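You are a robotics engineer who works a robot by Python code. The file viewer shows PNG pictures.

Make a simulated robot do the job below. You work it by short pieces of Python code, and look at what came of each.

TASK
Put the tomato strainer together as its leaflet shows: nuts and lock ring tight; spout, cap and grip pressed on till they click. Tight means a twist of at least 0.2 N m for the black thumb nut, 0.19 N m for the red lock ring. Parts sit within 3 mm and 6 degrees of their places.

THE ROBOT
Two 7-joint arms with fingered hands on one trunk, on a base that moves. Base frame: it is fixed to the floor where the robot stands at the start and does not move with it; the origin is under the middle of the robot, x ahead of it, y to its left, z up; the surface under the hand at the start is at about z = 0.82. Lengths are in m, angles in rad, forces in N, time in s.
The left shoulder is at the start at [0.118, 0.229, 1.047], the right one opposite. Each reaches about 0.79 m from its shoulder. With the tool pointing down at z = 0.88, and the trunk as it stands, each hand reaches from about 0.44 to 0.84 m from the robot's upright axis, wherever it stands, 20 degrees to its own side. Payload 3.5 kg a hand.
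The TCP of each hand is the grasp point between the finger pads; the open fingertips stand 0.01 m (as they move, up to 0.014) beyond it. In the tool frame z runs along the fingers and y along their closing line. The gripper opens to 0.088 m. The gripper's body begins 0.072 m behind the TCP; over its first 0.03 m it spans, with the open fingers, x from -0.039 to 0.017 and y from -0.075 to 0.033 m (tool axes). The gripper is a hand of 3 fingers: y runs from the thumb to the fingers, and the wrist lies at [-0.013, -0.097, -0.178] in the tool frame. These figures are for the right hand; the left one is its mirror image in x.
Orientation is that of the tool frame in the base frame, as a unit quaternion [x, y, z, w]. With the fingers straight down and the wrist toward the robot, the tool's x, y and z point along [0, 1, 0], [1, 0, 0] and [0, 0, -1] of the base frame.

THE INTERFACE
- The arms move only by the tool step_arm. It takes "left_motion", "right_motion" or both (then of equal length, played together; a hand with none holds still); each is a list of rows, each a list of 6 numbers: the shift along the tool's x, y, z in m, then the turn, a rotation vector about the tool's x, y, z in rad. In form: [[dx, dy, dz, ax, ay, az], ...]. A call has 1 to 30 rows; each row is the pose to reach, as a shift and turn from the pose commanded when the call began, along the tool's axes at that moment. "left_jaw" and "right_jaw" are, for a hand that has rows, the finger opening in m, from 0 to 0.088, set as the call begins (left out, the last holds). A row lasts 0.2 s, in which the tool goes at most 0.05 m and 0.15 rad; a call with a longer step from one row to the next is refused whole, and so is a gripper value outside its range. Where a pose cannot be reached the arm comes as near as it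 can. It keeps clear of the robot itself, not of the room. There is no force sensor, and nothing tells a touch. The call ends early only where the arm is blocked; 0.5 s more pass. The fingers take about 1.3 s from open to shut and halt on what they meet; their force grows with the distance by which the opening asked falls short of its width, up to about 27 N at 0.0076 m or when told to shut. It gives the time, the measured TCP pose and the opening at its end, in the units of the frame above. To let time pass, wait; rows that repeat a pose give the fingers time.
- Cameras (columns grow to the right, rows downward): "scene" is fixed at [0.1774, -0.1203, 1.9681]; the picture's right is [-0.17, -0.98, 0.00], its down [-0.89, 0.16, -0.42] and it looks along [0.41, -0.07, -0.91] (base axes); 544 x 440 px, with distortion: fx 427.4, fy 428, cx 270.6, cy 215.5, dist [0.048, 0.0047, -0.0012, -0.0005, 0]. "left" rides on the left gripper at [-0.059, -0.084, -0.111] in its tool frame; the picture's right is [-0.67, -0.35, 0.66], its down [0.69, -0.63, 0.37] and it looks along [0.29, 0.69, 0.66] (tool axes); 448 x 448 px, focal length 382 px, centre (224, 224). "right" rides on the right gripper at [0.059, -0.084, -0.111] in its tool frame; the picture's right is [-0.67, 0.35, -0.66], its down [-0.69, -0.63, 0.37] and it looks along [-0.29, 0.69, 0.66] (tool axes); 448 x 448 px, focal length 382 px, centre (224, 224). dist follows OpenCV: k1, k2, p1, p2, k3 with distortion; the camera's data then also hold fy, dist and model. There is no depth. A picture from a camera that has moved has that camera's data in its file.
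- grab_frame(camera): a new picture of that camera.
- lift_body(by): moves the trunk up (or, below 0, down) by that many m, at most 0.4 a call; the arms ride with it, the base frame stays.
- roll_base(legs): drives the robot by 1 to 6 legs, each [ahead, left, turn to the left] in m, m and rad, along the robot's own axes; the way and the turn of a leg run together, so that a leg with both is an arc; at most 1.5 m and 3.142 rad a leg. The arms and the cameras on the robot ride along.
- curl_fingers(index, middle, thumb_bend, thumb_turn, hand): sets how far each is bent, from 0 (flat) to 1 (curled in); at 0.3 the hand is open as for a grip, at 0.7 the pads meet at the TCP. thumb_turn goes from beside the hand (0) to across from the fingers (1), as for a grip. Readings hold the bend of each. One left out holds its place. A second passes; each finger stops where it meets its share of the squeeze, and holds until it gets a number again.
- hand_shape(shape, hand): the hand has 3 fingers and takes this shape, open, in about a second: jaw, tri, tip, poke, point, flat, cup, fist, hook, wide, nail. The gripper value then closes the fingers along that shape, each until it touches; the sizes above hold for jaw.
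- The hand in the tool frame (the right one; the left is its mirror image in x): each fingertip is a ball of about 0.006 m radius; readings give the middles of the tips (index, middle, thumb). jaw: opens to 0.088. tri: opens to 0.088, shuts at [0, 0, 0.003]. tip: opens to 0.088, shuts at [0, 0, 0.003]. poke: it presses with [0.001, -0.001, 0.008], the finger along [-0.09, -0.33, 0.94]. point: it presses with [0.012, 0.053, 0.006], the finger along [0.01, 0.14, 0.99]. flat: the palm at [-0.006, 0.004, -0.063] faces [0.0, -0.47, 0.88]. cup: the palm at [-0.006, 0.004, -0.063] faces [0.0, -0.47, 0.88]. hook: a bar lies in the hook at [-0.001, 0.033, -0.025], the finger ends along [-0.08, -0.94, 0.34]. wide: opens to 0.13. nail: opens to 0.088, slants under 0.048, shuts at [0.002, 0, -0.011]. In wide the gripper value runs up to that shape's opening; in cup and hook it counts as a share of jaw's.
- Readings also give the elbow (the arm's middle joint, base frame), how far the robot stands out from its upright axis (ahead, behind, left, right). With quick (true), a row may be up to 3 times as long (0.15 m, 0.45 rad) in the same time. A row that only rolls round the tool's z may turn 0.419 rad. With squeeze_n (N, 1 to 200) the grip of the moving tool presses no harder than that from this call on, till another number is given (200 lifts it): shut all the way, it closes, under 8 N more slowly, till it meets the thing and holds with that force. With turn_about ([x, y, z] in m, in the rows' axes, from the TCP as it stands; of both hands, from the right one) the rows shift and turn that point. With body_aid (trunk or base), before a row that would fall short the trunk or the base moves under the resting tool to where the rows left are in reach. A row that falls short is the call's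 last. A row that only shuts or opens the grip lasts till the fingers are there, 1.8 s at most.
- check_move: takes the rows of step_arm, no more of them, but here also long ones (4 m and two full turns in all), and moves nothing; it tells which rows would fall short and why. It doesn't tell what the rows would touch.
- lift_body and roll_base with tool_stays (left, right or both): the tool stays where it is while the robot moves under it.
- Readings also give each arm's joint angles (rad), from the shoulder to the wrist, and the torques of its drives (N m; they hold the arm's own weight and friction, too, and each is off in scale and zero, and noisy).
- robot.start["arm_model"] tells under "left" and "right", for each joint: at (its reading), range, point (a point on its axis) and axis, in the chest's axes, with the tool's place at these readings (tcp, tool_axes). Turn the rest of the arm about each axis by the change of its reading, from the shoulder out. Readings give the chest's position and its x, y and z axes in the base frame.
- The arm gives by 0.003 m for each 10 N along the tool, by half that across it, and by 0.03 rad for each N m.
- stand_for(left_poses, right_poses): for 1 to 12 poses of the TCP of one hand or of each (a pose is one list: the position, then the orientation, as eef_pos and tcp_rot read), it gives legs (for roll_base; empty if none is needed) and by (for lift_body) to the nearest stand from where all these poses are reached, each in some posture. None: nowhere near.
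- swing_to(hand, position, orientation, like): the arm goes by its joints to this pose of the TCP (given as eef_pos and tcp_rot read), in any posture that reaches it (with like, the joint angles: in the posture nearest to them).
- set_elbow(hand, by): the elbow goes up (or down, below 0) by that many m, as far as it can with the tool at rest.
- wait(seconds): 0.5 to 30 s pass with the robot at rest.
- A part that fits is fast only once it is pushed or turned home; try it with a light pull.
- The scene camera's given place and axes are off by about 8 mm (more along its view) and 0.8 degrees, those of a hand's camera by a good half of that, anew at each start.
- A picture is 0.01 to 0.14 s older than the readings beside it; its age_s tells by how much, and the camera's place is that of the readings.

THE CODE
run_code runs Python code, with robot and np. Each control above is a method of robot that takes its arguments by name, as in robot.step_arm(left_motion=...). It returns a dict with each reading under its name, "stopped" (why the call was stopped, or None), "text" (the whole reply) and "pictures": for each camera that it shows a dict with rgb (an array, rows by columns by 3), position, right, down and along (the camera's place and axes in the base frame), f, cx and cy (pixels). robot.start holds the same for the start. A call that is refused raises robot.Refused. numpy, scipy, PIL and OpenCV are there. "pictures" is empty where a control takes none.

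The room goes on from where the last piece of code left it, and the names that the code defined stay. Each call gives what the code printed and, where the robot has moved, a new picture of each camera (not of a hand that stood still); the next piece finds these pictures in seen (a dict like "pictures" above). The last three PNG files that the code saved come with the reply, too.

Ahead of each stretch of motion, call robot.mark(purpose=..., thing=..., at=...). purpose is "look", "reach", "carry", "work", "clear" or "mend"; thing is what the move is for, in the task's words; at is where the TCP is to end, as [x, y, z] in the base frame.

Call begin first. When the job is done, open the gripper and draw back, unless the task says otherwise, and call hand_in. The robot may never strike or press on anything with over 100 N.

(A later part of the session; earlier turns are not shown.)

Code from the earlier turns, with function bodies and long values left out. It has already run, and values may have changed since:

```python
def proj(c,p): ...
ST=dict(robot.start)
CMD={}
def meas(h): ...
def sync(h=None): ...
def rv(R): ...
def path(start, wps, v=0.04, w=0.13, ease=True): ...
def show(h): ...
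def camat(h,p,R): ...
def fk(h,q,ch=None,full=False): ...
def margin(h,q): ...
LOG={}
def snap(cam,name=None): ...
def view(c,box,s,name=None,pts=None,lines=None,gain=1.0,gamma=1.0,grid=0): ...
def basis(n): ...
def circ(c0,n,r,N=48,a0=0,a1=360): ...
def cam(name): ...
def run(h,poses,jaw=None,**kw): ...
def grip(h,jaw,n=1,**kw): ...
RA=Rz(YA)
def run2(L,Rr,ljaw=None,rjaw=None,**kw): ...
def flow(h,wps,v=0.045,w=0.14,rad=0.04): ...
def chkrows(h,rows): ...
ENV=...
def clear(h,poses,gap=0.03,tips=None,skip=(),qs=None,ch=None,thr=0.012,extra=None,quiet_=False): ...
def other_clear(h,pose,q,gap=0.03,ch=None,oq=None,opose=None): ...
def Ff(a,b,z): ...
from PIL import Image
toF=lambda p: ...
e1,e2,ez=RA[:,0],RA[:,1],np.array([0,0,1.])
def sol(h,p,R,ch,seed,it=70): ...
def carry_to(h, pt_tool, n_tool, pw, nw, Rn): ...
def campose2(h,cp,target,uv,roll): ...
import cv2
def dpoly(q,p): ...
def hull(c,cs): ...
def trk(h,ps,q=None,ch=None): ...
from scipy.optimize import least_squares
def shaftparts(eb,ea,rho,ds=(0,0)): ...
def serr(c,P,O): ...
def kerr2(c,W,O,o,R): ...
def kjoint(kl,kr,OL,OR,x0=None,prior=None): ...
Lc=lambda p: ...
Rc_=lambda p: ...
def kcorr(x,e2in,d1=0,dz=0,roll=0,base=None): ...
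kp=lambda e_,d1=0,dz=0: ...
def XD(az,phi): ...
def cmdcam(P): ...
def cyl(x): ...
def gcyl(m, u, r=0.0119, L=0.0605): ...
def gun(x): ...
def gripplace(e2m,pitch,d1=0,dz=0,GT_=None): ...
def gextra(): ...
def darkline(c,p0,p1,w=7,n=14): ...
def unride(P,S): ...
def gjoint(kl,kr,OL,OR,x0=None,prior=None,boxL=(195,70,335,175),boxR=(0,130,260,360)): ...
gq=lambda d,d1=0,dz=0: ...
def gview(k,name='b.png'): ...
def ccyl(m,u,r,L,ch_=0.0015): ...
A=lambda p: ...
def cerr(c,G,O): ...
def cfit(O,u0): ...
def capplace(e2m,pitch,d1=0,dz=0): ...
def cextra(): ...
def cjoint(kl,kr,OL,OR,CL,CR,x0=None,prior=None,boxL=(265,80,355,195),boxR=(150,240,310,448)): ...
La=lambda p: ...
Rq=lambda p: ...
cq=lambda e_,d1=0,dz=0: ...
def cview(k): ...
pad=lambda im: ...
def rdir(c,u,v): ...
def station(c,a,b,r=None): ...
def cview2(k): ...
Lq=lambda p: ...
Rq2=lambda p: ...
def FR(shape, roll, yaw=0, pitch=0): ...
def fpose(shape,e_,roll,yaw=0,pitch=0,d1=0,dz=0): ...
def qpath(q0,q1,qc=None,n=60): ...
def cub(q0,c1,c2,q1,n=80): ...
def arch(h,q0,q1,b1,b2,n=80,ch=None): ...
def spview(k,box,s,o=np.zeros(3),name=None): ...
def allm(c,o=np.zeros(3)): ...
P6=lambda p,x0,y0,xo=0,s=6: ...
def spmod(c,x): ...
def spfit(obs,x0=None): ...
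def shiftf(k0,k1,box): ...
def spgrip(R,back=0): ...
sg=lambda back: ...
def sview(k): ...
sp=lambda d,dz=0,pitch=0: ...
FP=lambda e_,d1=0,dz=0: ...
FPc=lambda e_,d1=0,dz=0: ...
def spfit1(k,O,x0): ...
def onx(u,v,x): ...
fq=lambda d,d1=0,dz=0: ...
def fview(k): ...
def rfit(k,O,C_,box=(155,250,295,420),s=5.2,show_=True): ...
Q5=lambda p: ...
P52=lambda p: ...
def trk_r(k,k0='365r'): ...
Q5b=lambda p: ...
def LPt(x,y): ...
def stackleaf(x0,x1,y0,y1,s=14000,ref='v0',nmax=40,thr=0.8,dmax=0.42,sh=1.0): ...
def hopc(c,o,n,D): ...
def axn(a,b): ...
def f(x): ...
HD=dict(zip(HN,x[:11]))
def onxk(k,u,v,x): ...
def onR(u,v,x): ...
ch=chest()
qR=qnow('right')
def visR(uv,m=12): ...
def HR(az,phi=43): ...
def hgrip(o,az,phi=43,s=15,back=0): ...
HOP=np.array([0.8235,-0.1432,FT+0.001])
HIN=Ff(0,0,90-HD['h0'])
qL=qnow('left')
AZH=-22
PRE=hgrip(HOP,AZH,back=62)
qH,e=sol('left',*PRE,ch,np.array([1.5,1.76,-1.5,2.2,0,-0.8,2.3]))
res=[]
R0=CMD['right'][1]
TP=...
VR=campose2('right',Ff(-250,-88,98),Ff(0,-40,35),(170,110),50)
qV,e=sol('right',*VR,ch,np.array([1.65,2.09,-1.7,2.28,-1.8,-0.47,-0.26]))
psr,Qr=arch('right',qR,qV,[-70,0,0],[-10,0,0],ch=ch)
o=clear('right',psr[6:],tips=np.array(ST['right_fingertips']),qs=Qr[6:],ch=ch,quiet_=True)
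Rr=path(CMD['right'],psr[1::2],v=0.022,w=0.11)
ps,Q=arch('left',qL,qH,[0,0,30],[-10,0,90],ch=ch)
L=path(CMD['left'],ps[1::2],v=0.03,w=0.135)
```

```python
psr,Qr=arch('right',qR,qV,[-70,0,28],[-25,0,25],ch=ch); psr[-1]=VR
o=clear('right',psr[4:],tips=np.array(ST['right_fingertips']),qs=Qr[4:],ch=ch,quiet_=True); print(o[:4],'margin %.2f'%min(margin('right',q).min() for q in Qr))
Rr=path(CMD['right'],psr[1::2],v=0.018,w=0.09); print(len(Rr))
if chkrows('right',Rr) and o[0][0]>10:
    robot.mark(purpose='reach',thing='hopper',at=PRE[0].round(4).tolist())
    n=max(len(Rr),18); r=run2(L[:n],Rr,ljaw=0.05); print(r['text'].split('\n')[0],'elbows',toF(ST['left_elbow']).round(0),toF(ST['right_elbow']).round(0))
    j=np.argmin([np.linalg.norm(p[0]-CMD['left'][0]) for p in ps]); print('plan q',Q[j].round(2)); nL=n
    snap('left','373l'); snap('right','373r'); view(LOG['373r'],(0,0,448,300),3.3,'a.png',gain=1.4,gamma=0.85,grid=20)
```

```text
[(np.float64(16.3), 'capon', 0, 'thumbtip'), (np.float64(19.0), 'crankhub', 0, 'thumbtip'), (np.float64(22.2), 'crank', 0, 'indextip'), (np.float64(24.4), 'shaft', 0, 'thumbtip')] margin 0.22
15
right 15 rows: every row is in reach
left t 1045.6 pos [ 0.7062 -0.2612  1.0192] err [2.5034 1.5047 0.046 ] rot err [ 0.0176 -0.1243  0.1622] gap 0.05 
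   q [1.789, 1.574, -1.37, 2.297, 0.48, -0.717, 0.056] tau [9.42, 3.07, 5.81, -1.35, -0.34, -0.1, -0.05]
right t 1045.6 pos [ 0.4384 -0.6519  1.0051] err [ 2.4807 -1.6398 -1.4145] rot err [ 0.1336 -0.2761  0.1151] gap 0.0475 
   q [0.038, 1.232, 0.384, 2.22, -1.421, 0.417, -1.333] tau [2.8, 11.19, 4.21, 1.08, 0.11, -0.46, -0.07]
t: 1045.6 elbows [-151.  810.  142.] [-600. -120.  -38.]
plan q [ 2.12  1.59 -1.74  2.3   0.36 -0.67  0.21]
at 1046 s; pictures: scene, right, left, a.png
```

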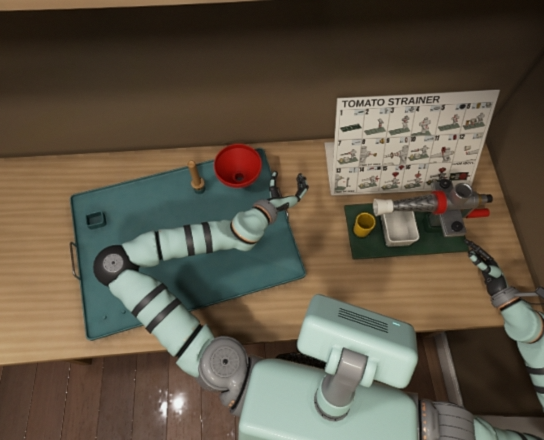

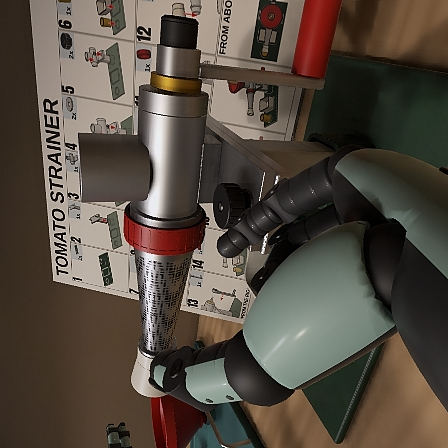

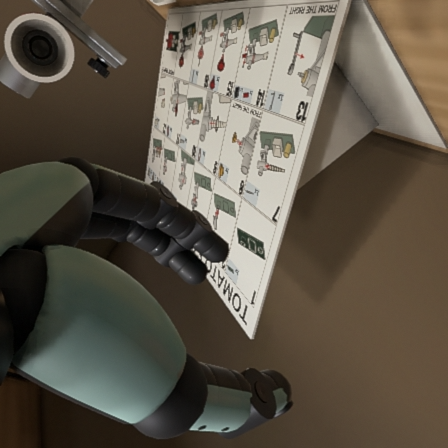

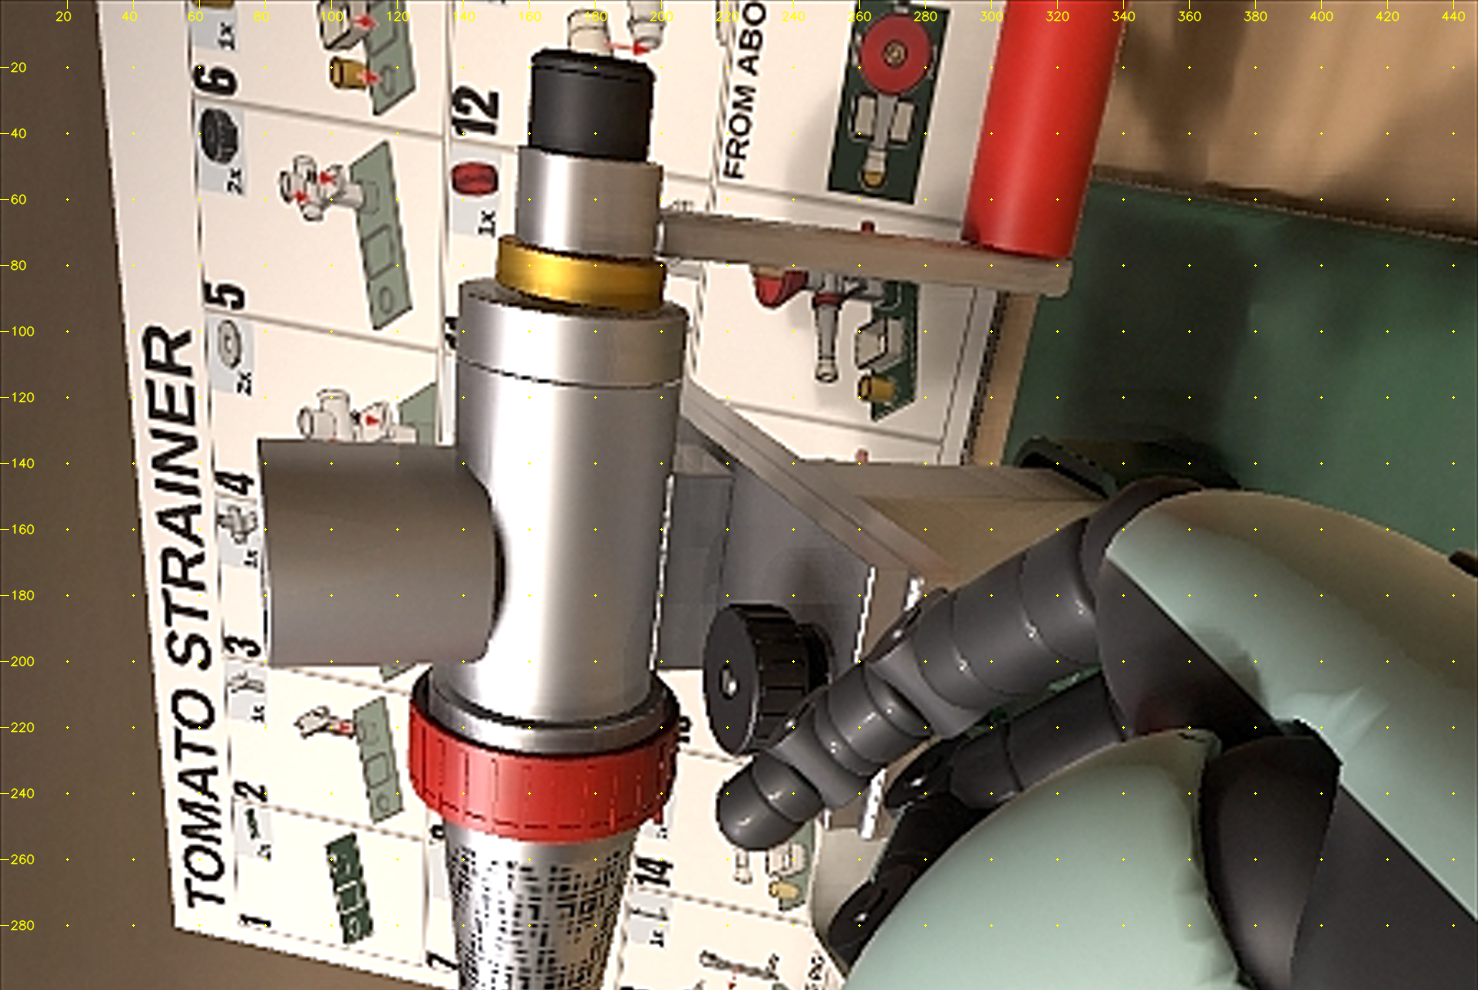

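```python
rest=L[nL:]; chkrows('left',rest); trk('left',rest)
r=run('left',rest); print(r['text'].split('\n')[0]); show('left'); print('elbow',toF(ST['left_elbow']).round(0))
c=snap('left','374l'); snap('right','374r')
a=view(LOG['374r'],(130,5,220,125),7,gain=1.8,gamma=0.8,grid=10); b=view(LOG['374r'],(270,0,360,120),7,gain=1.8,gamma=0.8,grid=10); Image.fromarray(np.hstack([a,b])).save('b.png')
K=hopc(cam('374l'),HOP,ez,HD); view(c,(0,0,448,448),2.2,'a.png',gain=1.7,gamma=0.8,grid=20,lines=[K[k] for k in('to','bo','cone','c0')]);
```

```text
left 14 rows: every row is in reach
trk n 14 maxerr 0.0 min margin 0.20 max dq 0.20 end [ 1.16  1.98 -1.1   2.3   0.02 -0.69  2.21]
t: 1048.8
left t 1048.8 pos [ 0.7371 -0.0951  0.9471] err [ 2.1752  1.6421 -1.0772] rot err [0.1976 0.0298 0.0928] gap 0.05 
   q [1.431, 1.99, -1.339, 2.309, 0.047, -0.677, 2.155] tau [5.09, 5.35, 5.56, -1.04, -0.36, -0.32, 0.0]
elbow [-253.  877.  154.]
at 1049 s; pictures: scene, left, b.png, a.png
```

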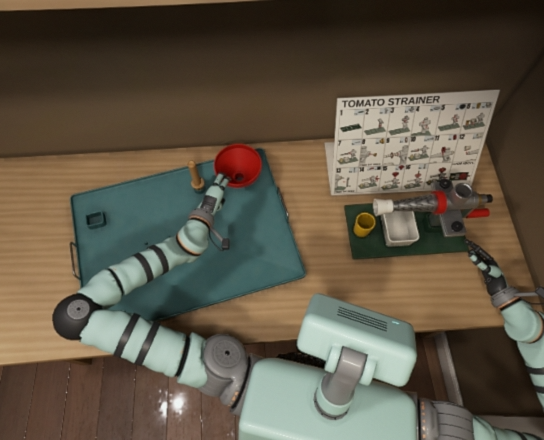

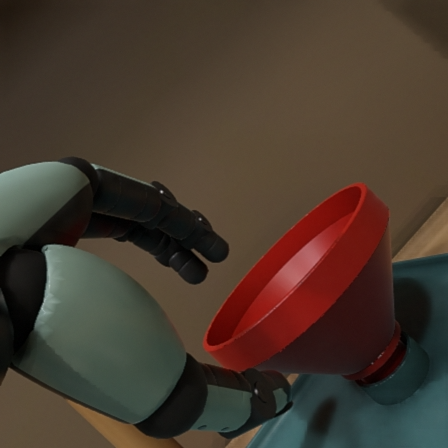

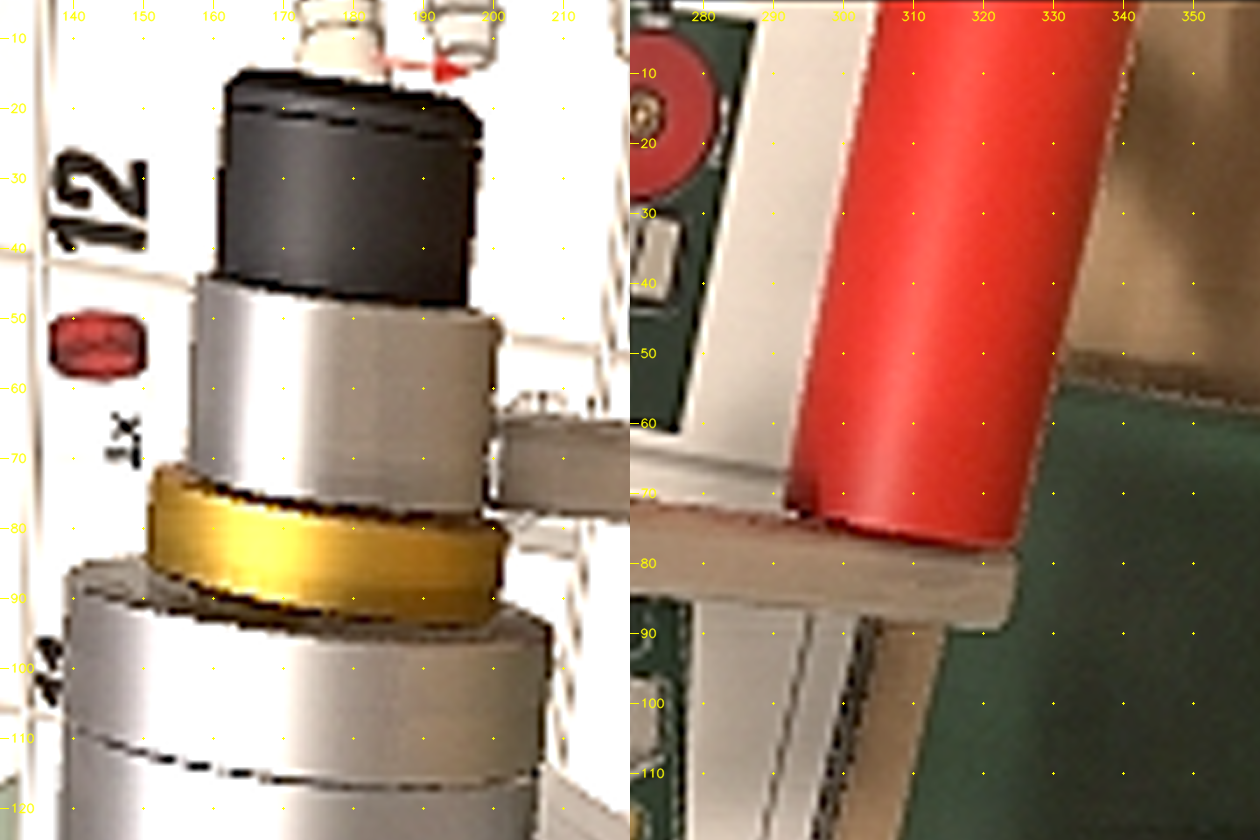

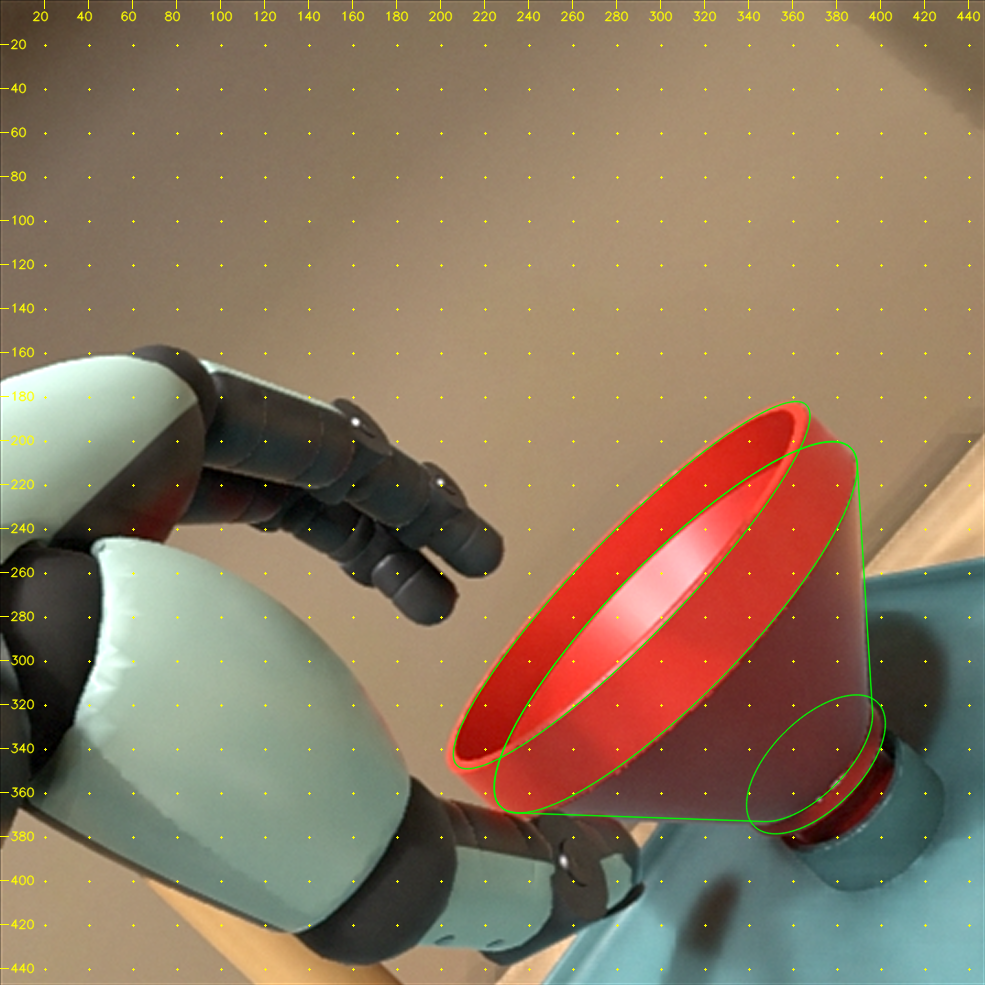

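```python
from scipy.ndimage import map_coordinates
def redness(c):
    I=cv2.GaussianBlur(c['rgb'].astype(np.float32),(0,0),0.7); return (I[...,0]-0.5*(I[...,1]+I[...,2]))/(I.sum(2)/3+12)
def edgepts(F_,poly,w=6,step=4,thr=0.25,ctr=None,sign=-1):
    P=np.asarray(poly,float); d=np.r_[0,np.cumsum(np.linalg.norm(np.diff(P,axis=0),axis=1))]; s=np.arange(2,d[-1]-2,step)
    X=np.c_[np.interp(s,d,P[:,0]),np.interp(s,d,P[:,1])]; T=np.c_[np.interp(s+1.5,d,P[:,0]),np.interp(s+1.5,d,P[:,1])]-np.c_[np.interp(s-1.5,d,P[:,0]),np.interp(s-1.5,d,P[:,1])]
    N=np.c_[T[:,1],-T[:,0]]; N/=np.linalg.norm(N,axis=1)[:,None]+1e-9; ctr=P.mean(0) if ctr is None else ctr; N*=np.sign(((X-ctr)*N).sum(1))[:,None]; t=np.arange(-w,w+0.01,0.25); out=[]
    for x_,n_ in zip(X,N):
        q=x_+t[:,None]*n_
        if q.min()<1 or q.max()>446: continue
        v=map_coordinates(F_,[q[:,1],q[:,0]],order=1); g=sign*(v[8:]-v[:-8]); j=g.argmax()
        if g[j]>thr and 0<j<len(g)-1:
            lo,hi=max(j-4,0),min(j+5,len(g)); ww=np.clip(g[lo:hi]-0.6*g[j],0,None); out.append(x_+n_*(t[4:-4][lo:hi]@ww/ww.sum()))
    return np.array(out)
def hsil(c,o,n):
    C=lambda z,r:circ(o+n*z/1e3,n,r/1e3,N=120); return hull(c,[C(HD['H'],HD['R']),C(HD['H']-HD['hb'],HD['R']),C(HD['h1'],HD['rk'])])
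def hopfit(k,o0,n0,man=None,excl=None,w=7,box=(0,0,448,448),s=2.2,name='a.png',tiltp=0.05,c=None,posp=0.03):
    c=c or cam(k); F_=redness(c); x=np.zeros(5); a_,b_,_=basis(n0); piv=o0+n0*0.07
    def un(x): n=n0+a_*np.radians(x[3])+b_*np.radians(x[4]); n/=np.linalg.norm(n); return piv+x[:3]*1e-3-n*0.07,n
    for it,ww in enumerate((w,3.5,2.5)):
        o,n=un(x); E=edgepts(F_,hsil(c,o,n),w=ww); E=E[np.linalg.norm(E-np.ravel(proj(c,o+n*0.022)),axis=1)>0.03*382/np.linalg.norm(o-c['position'])]
        if excl is not None: E=E[~excl(E)]
        def f(x):
            o,n=un(x); r=[dpoly(hsil(c,o,n),E)]
            if man: K=hopc(c,o,n,HD); r+=[1.5*dpoly(K[kk],p) for kk,p in man.items()]
            return np.r_[np.concatenate(r),x[3:]*tiltp,x[:3]*posp]
        r=least_squares(f,x,loss='soft_l1',f_scale=0.5); x=r.x
    sd=np.sqrt(np.diag(np.linalg.pinv(r.jac.T@r.jac)))*0.6; o,n=un(x)
    print(k,'n',len(E),'rms %.2f'%r.fun.std(),'stem bottom F',toF(o).round(1),'tilt e1,e2',np.degrees((RA.T@n)[:2]).round(1),'sd',sd.round(1))
    K=hopc(c,o,n,HD)
    if name: view(c,box,s,name,gain=1.7,gamma=0.8,grid=20,pts=E,lines=[K[kk] for kk in('to','bo','bi','c0','stem')])
    return o,n
man={k:P6(v,0,0,0,2.2) for k,v in dict(bo=[(620,770),(700,700),(780,610),(835,520)],c0=[(790,832),(840,805),(875,765)]).items()}
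oH,nH=hopfit('374l',HOP,ez,None,box=(190,170,448,420),s=3.8); print(toF(HOP).round(1))
```

```text
374l n 87 rms 0.37 stem bottom F [ 192.4  550.6 -130.5] tilt e1,e2 [-0.5  0.2] sd [0.3 0.1 0.2 0.2 0.1]
[ 192.3  549.5 -130.5]
at 1049 s; pictures: a.png
```

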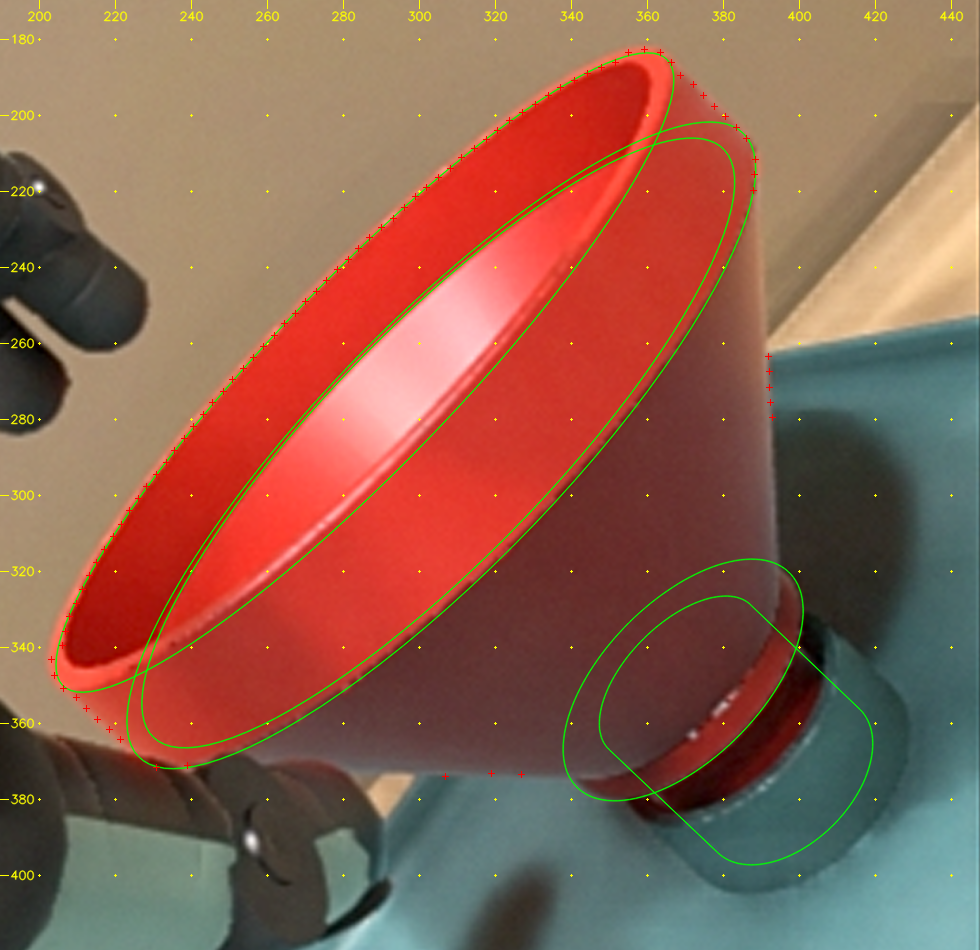

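```python
offL=CMD['left'][0]-LOG['374l']['tool'][0]
G=hgrip(oH,AZH); G=(G[0]+offL,G[1])
robot.mark(purpose='reach',thing='hopper',at=G[0].round(4).tolist())
rows=path(CMD['left'],[G],v=0.016); r=run('left',rows); show('left')
snap('left','375l'); o_,n_=hopfit('375l',oH,nH,None,box=(60,120,400,448),s=2.6,name='b.png'); p,R=LOG['375l']['tool']
want=hgrip(o_,AZH)[0]; print('left to go (tool)',(R.T@(want-p)*1e3).round(1))
```

```text
left t 1050.2 pos [ 0.7715 -0.1161  0.9014] err [ 1.2737  1.2188 -2.4908] rot err [ 0.204  -0.1885 -0.0758] gap 0.05 
   q [1.367, 1.796, -1.356, 2.161, -0.065, -0.733, 2.222] tau [6.87, 6.32, 5.56, -0.99, -0.33, -0.3, 0.06]
375l n 64 rms 0.25 stem bottom F [ 191.9  549.9 -131.5] tilt e1,e2 [-0.5  0.3] sd [0.4 0.2 0.2 0.2 0.1]
left to go (tool) [-0.   0.5 -0.1]
at 1050 s; pictures: scene, left, b.png
```

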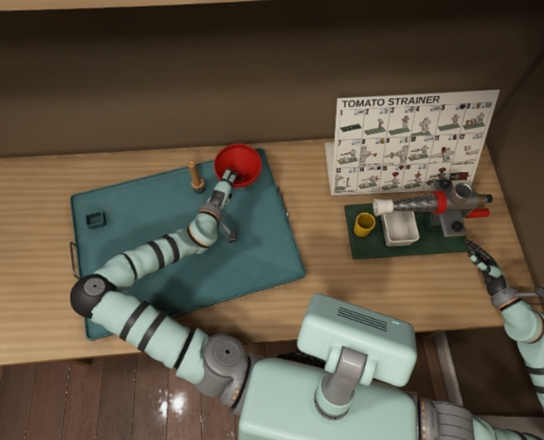

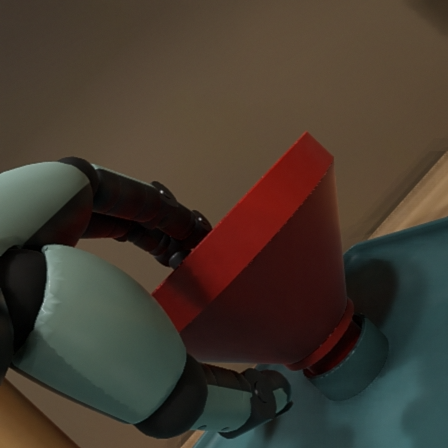

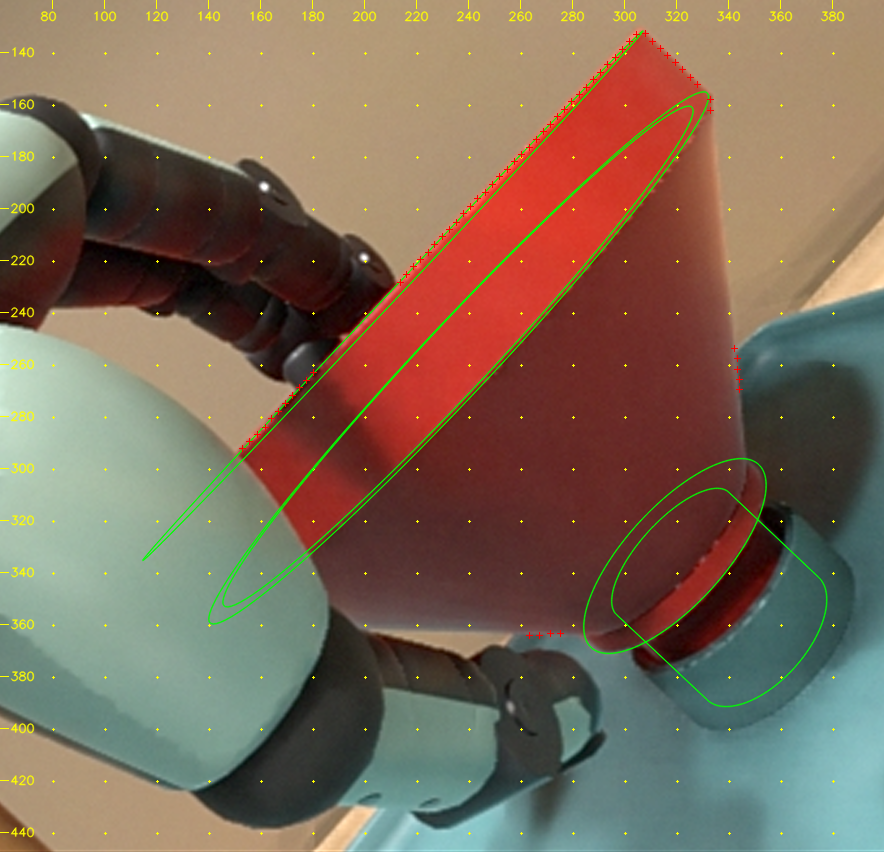

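```python
r=run('left',[G],jaw=0.02); r=grip('left',0.0,squeeze_n=12)
snap('left','376l'); o_,n_=hopfit('376l',o_,n_,None,w=10,box=(60,120,400,448),s=2.6,name='a.png')
robot.mark(purpose='carry',thing='hopper',at=hgrip(HIN,-55)[0].round(4).tolist())
r=run('left',path(CMD['left'],[(G[0]+ez*0.010,G[1])],v=0.004)); show('left'); print(ST['left_fingertips'])
snap('left','377l'); o_,n_=hopfit('377l',o_+ez*0.009,n_,None,w=12,box=(60,120,400,448),s=2.6,name='b.png')
```

```text
left t 1052.9 pos [ 0.7716 -0.1161  0.901 ] err [ 1.3737  1.2188 -2.8908] rot err [ 0.2739 -0.0977  0.0373] gap 0.0002 
   q [1.368, 1.796, -1.356, 2.161, -0.061, -0.733, 2.22] tau [8.05, 7.33, 6.16, -0.74, -0.37, -0.37, -0.01]
tips [[-0.0046, 0.0037, 0.0033], [0.0107, 0.0044, 0.0033], [-0.0002, -0.0069, 0.0022]] bend [0.71, 0.7, 0.7, 1.0]
376l n 64 rms 0.42 stem bottom F [ 193.8  548.4 -130.6] tilt e1,e2 [-2.3 -1.1] sd [0.4 0.2 0.2 0.2 0.2]
left t 1054.0 pos [ 0.7721 -0.1155  0.9133] err [ 1.8737  1.8188 -0.5908] rot err [ 0.2192 -0.0062  0.0013] gap 0.0002 
   q [1.388, 1.81, -1.346, 2.164, -0.017, -0.716, 2.18] tau [8.0, 7.26, 6.26, -0.78, -0.44, -0.39, 0.01]
[[-0.0036, 0.0035, 0.0029], [0.0105, 0.0034, 0.0035], [-0.0003, -0.0063, 0.0023]]
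377l n 65 rms 0.48 stem bottom F [ 194.2  547.5 -120.1] tilt e1,e2 [-2.1  0.8] sd [0.4 0.2 0.2 0.2 0.2]
at 1054 s; pictures: scene, left, a.png, b.png
```

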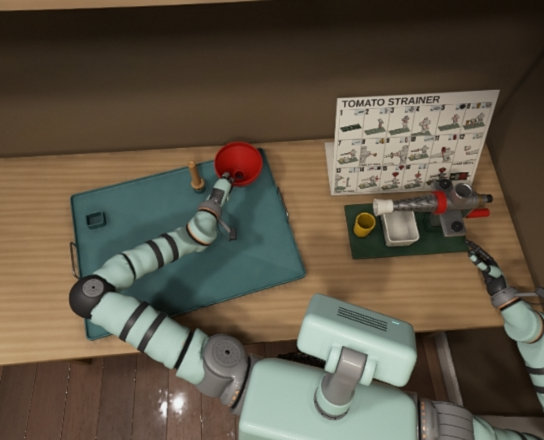

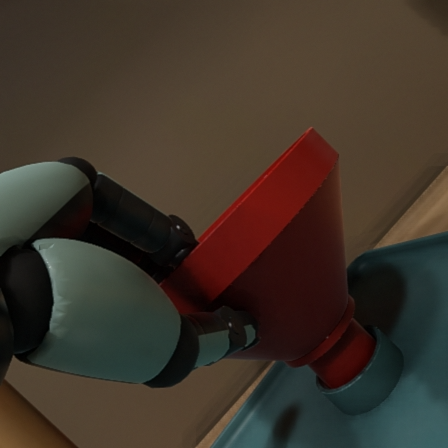

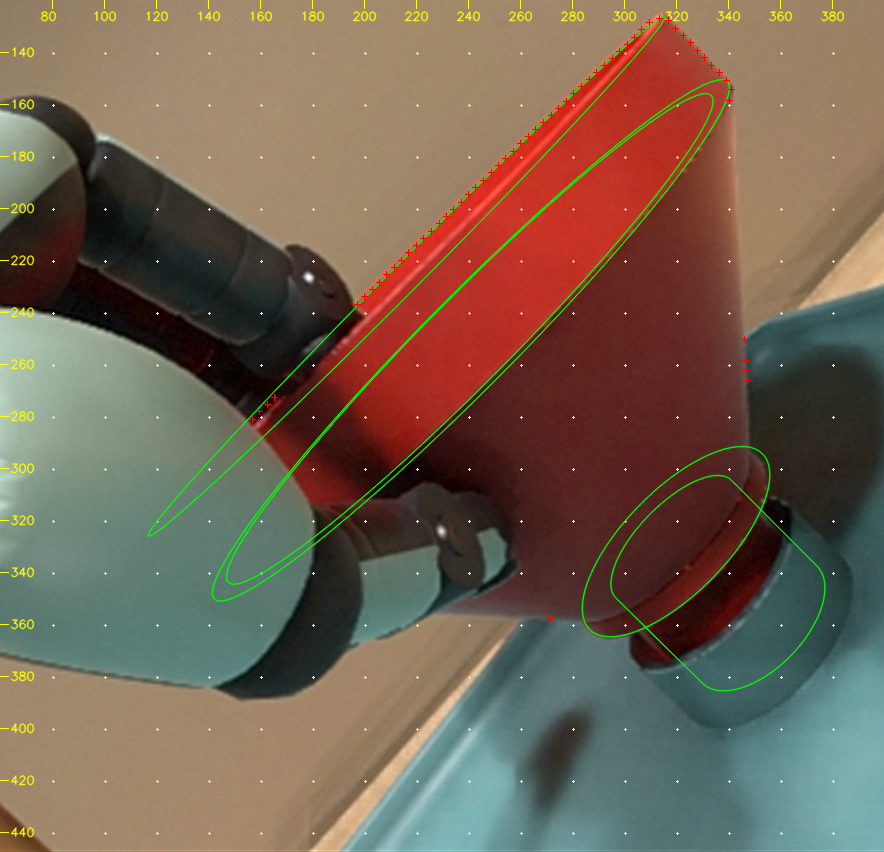

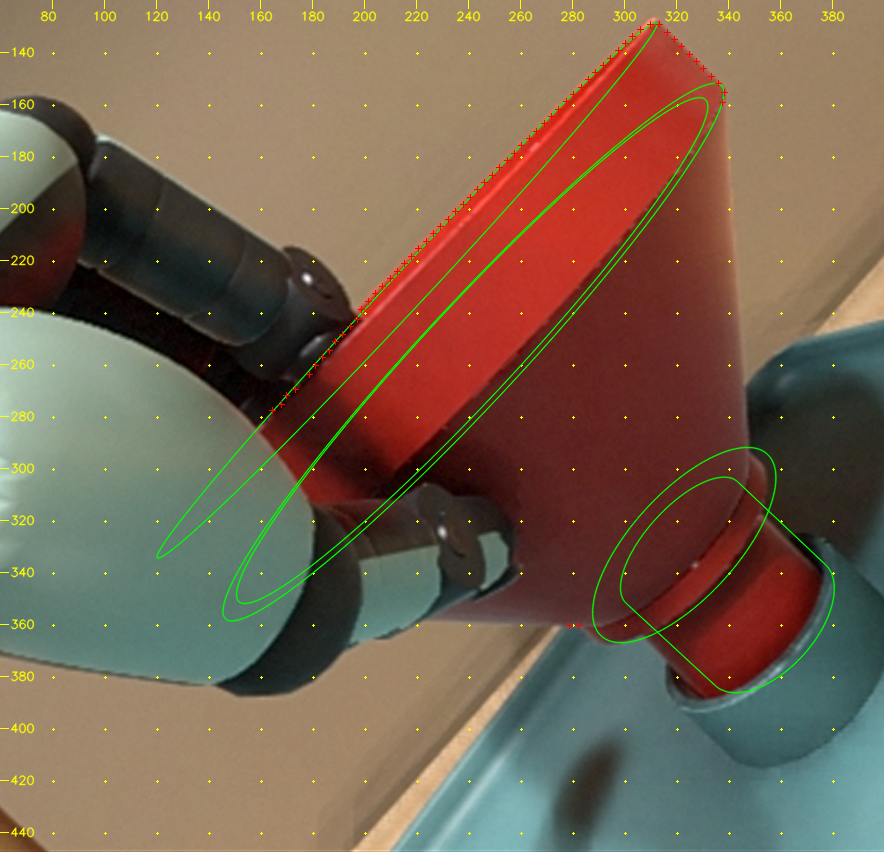

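```python
man={k:P6(v,60,120,0,2.6) for k,v in dict(bo=[(395,470),(470,402),(560,315),(640,225),(700,150),(723,98)],c0=[(615,643),(660,625),(710,580),(750,525),(766,480)],c1=[(640,612),(690,570),(730,520)],stem=[(662,630),(695,678),(775,515),(812,560)]).items()}
o_,n_=hopfit('377l',o_,n_,man,w=4,box=(60,120,400,448),s=2.6,name='b.png',excl=lambda E:E[:,0]<200)
p,R=LOG['377l']['tool']; HT=(R.T@(o_-p),R.T@n_); print(HT)
def hextra(HT_=None):
    o,n=HT_ or HT; P_=[];r_=[]
    for z,rr,sr in ((3,13,4),(14,13,4),(27,21,4),(45,32,5),(65,47,5),(87,64,4),(98,64,4)):
        c_=circ(o+n*z/1e3,n,rr/1e3,N=24)[:-1]; P_.append(c_); r_+=[sr/1e3]*len(c_)
    return np.vstack(P_),np.array(r_)
def hplace(az,dz,d1=0,d2=0,HT_=None,nw=None):
    o,n=HT_ or HT; return carry_to('left',o,n,Ff(d1,d2,90+dz),ez if nw is None else nw,HR(az)[0])
for k in ('hopper','hoprim','hopstem'): ENV.pop(k,None)
ENV['hopholder']=('c',HOP,HOP+ez*0.016,0.0225,0.0225)
P0=CMD['left']; up=(P0[0]+ez*0.035,P0[1])
mid=hplace(-35,-10,80,380); mid2=hplace(-48,35,10,170); AB=hplace(-55,26)
rows=flow('left',[up,mid,mid2,AB],v=0.032,w=0.1,rad=0.05); print(len(rows))
qs=trk('left',rows); print('elbow z',min(fk('left',q,ch,True)[2][3][2] for q in qs))
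clear('left',rows[2:],gap=0.003,qs=qs[2:],ch=ch,extra=hextra(),thr=0.045); print(min(other_clear('left',rows[i],qs[i],0.003,ch) for i in range(len(rows))))
chkrows('left',rows)
```

```text
377l n 52 rms 1.22 stem bottom F [ 194.4  549.  -119. ] tilt e1,e2 [-1.8 -0.4] sd [0.4 0.3 0.2 0.1 0.1]
(array([-0.    , -0.0069,  0.0963]), array([-0.015 ,  0.6608, -0.7504]))
22
trk n 22 maxerr 0.0 min margin 0.18 max dq 0.16 end [ 2.11  0.41 -0.97  1.41  1.03 -1.19  1.33]
elbow z 1.089513248834253
clear: [(25.0, 'inlet', 19, 'held')]
(np.float64(0.161), 'thumbtip', 'thumbtip')
left 22 rows: every row is in reach
at 1054 s; pictures: scene, b.png
```

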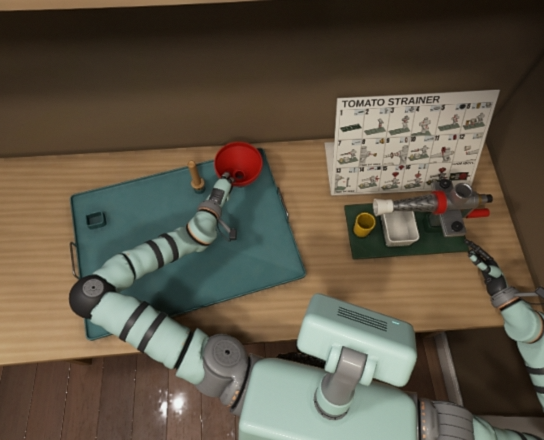

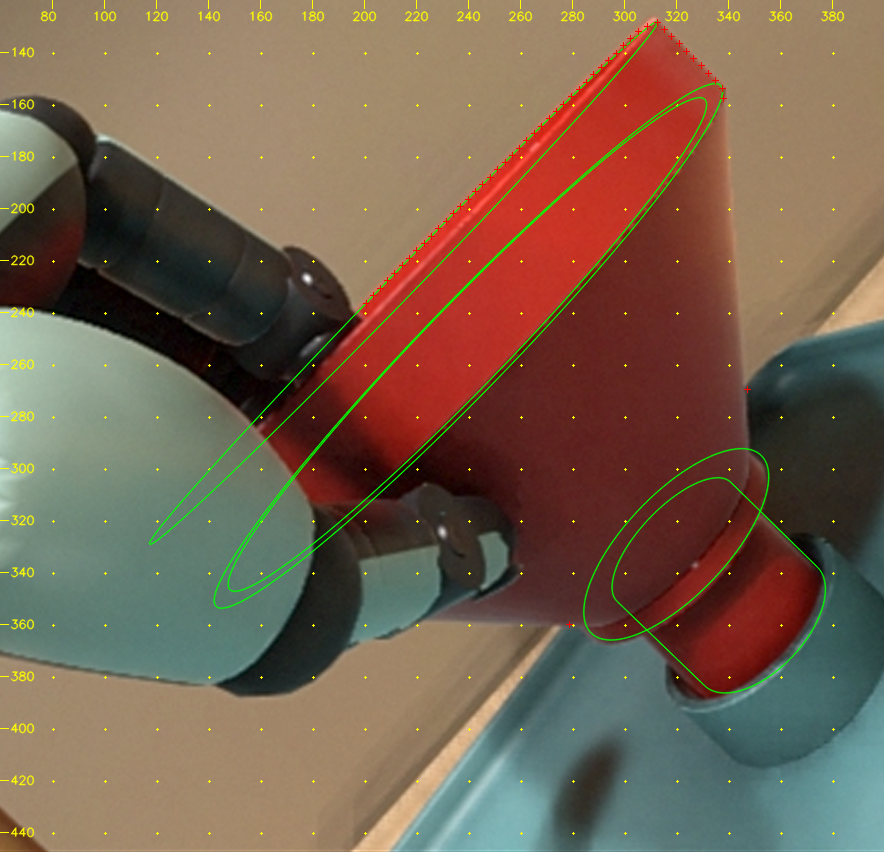

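```python
def neararc(c,o,n,z,r,half=95):
    ctr=o+n*z/1e3; v=np.array(c['position'])-ctr; v-=n*(v@n); v/=np.linalg.norm(v); w=np.cross(n,v); t=np.radians(np.linspace(-half,half,80))[:,None]
    return proj(c,ctr+r/1e3*(np.cos(t)*v+np.sin(t)*w))
_hopc0=hopc
def hopc(c,o,n,D):
    K=_hopc0(c,o,n,D); K.update(nbo=neararc(c,o,n,D['H']-D['hb'],D['R']),nto=neararc(c,o,n,D['H'],D['R']),nc0=neararc(c,o,n,D['h0'],D['rc']),nc1=neararc(c,o,n,D['h1'],D['rc']),nsb=neararc(c,o,n,0,D['rs'])); return K
man2={'n'+k if k!='stem' else k:v for k,v in man.items()}
n0=RA@axn(3,0); o_,n_=hopfit('377l',o_+n_*0.07-n0*0.07,n0,man2,w=6,box=(60,120,400,448),s=2.6,name='b.png',excl=lambda E:E[:,0]<200)
HT=(R.T@(o_-p),R.T@n_); print(HT)
mid=hplace(-35,-10,80,380); mid2=hplace(-48,35,10,170); AB=hplace(-55,26)
rows=flow('left',[up,mid,mid2,AB],v=0.032,w=0.1,rad=0.05); print(len(rows))
qs=trk('left',rows); clear('left',rows[2:],gap=0.003,qs=qs[2:],ch=ch,extra=hextra(),thr=0.045); clear('left',rows[:3],gap=0.003,extra=hextra(),thr=0.02); print([toF(r_[0]).round(0).tolist() for r_ in rows[:5]])
```

```text
377l n 52 rms 1.23 stem bottom F [ 194.4  549.  -119. ] tilt e1,e2 [-1.8 -0.4] sd [0.4 0.2 0.2 0.1 0.1]
(array([-0.    , -0.007 ,  0.0963]), array([-0.015 ,  0.661 , -0.7503]))
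22
trk n 22 maxerr 0.0 min margin 0.18 max dq 0.16 end [ 2.11  0.41 -0.97  1.41  1.03 -1.19  1.33]
clear: [(25.0, 'inlet', 19, 'held')]
clear: [(12.0, 'hopholder', 0, 'held')]
[[137.0, 569.0, -26.0], [129.0, 558.0, 1.0], [117.0, 540.0, 24.0], [104.0, 520.0, 44.0], [91.0, 501.0, 65.0]]
at 1054 s; pictures: b.png
```

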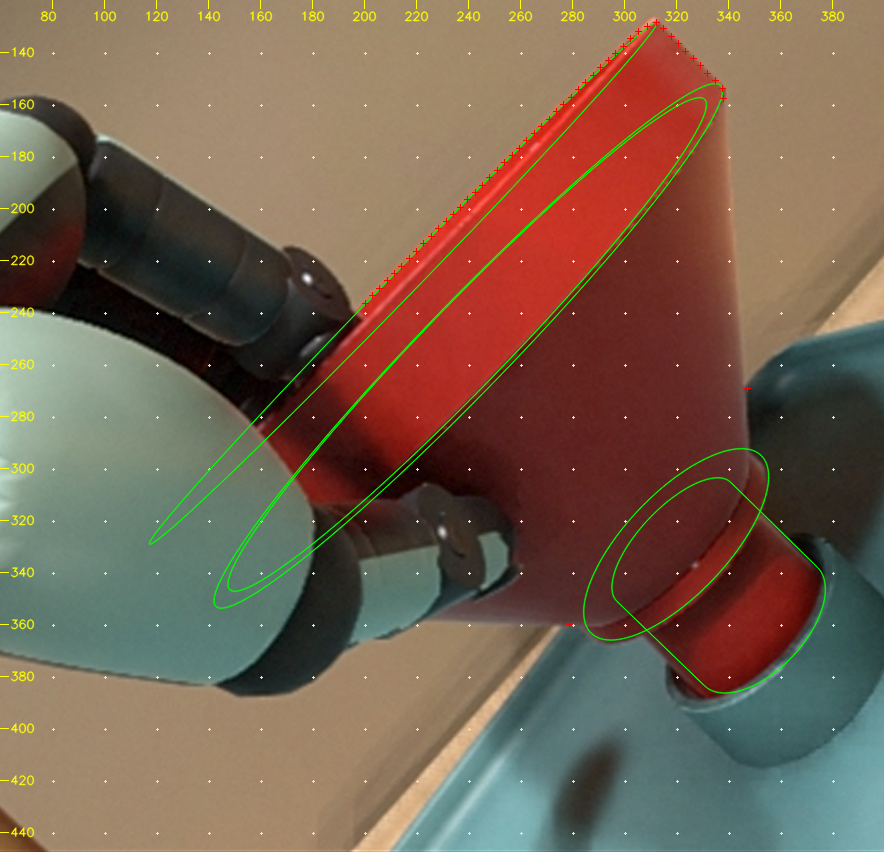

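```python
import inspect
print(len(rows), rows[0], rows[-1])
print(CMD['left'])
print(meas('left'))
print(HT)
print(AB)
print(up,mid,mid2)
snap('left','378l'); snap('scene','378s'); snap('right','378r')
```

```text
22 (array([ 0.7702, -0.1173,  0.9311]), array([[ 0.4733,  0.6442,  0.6008],
       [ 0.8809, -0.3462, -0.3228],
       [ 0.    ,  0.682 , -0.7314]])) (array([ 0.5454, -0.6167,  1.1498]), array([[ 0.8765,  0.3697,  0.3082],
       [ 0.4811, -0.653 , -0.5849],
       [-0.015 ,  0.661 , -0.7503]]))
(array([ 0.7702, -0.1173,  0.9139]), array([[ 0.4733,  0.6442,  0.6008],
       [ 0.8809, -0.3462, -0.3228],
       [ 0.    ,  0.682 , -0.7314]]))
(array([ 0.7721, -0.1155,  0.9133]), array([[ 0.4733,  0.6442,  0.6009],
       [ 0.8809, -0.3488, -0.32  ],
       [ 0.0034,  0.6807, -0.7325]]))
(array([-0.    , -0.007 ,  0.0963]), array([-0.015 ,  0.661 , -0.7503]))
(array([ 0.5454, -0.6167,  1.1498]), array([[ 0.8765,  0.3697,  0.3082],
       [ 0.4811, -0.653 , -0.5849],
       [-0.015 ,  0.661 , -0.7503]]))
(array([ 0.7702, -0.1173,  0.9489]), array([[ 0.4733,  0.6442,  0.6008],
       [ 0.8809, -0.3462, -0.3228],
       [ 0.    ,  0.682 , -0.7314]])) (array([ 0.6502, -0.2601,  1.1138]), array([[ 0.6591,  0.5708,  0.4897],
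       [ 0.7519, -0.4872, -0.4442],
       [-0.015 ,  0.661 , -0.7503]])) (array([ 0.5677, -0.4525,  1.1588]), array([[ 0.8114,  0.4465,  0.3772],
       [ 0.5844, -0.6031, -0.543 ],
       [-0.015 ,  0.661 , -0.7503]]))
at 1054 s; pictures: none, as the robot has not moved
```

```python
view('378s',(0,0,544,440),2,'a.png'); view('378l',(0,0,448,448),2,'b.png'); view('378r',(0,0,448,448),2,'c.png')
for i,(p,R) in enumerate(rows): print(i,np.round(p,3),np.round(toF(p)))
```

```text
Traceback (most recent call last):
  File "code708", line 1, in <module>
    view('378s',(0,0,544,440),2,'a.png'); view('378l',(0,0,448,448),2,'b.png'); view('378r',(0,0,448,448),2,'c.png')
    ~~~~^^^^^^^^^^^^^^^^^^^^^^^^^^^^^^^^
  File "code10", line 5, in view
    x0,y0,x1,y1=[int(round(b)) for b in box]; img=c['rgb'].astype(np.float32)
                                                  ~^^^^^^^
TypeError: string indices must be integers, not 'str'
at 1054 s; pictures: none, as the robot has not moved
```

```python
view(cam('378s'),(0,0,544,440),2,'a.png'); view(cam('378l'),(0,0,448,448),2,'b.png'); view(cam('378r'),(0,0,448,448),2,'c.png')
for i,(p,R) in enumerate(rows): print(i,np.round(p,3),np.round(toF(p)))
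```

```text
0 [ 0.77  -0.117  0.931] [137. 569. -26.]
1 [ 0.761 -0.128  0.958] [129. 558.   1.]
2 [ 0.747 -0.145  0.981] [117. 540.  24.]
3 [ 0.732 -0.163  1.001] [104. 520.  44.]
4 [ 0.717 -0.181  1.022] [ 91. 501.  65.]
5 [ 0.702 -0.199  1.043] [ 77. 481.  86.]
6 [ 0.687 -0.217  1.064] [ 64. 462. 107.]
7 [ 0.672 -0.235  1.084] [ 51. 442. 127.]
8 [ 0.657 -0.255  1.102] [ 39. 420. 145.]
9 [ 0.643 -0.28   1.116] [ 28. 394. 159.]
10 [ 0.63  -0.307  1.125] [ 18. 366. 168.]
11 [ 0.618 -0.335  1.131] [  9. 337. 174.]
12 [ 0.606 -0.363  1.138] [  0. 307. 181.]
13 [ 0.594 -0.391  1.144] [ -9. 278. 187.]
14 [ 0.582 -0.419  1.151] [-17. 249. 194.]
15 [ 0.572 -0.449  1.155] [-24. 218. 198.]
16 [ 0.565 -0.479  1.157] [-28. 187. 200.]
17 [ 0.56  -0.51   1.156] [-30. 156. 199.]
18 [ 0.556 -0.541  1.154] [-31. 125. 197.]
19 [ 0.551 -0.572  1.152] [-31.  94. 195.]
20 [ 0.547 -0.603  1.151] [-32.  63. 194.]
21 [ 0.545 -0.617  1.15 ] [-33.  49. 193.]
at 1054 s; pictures: a.png, b.png, c.png
```

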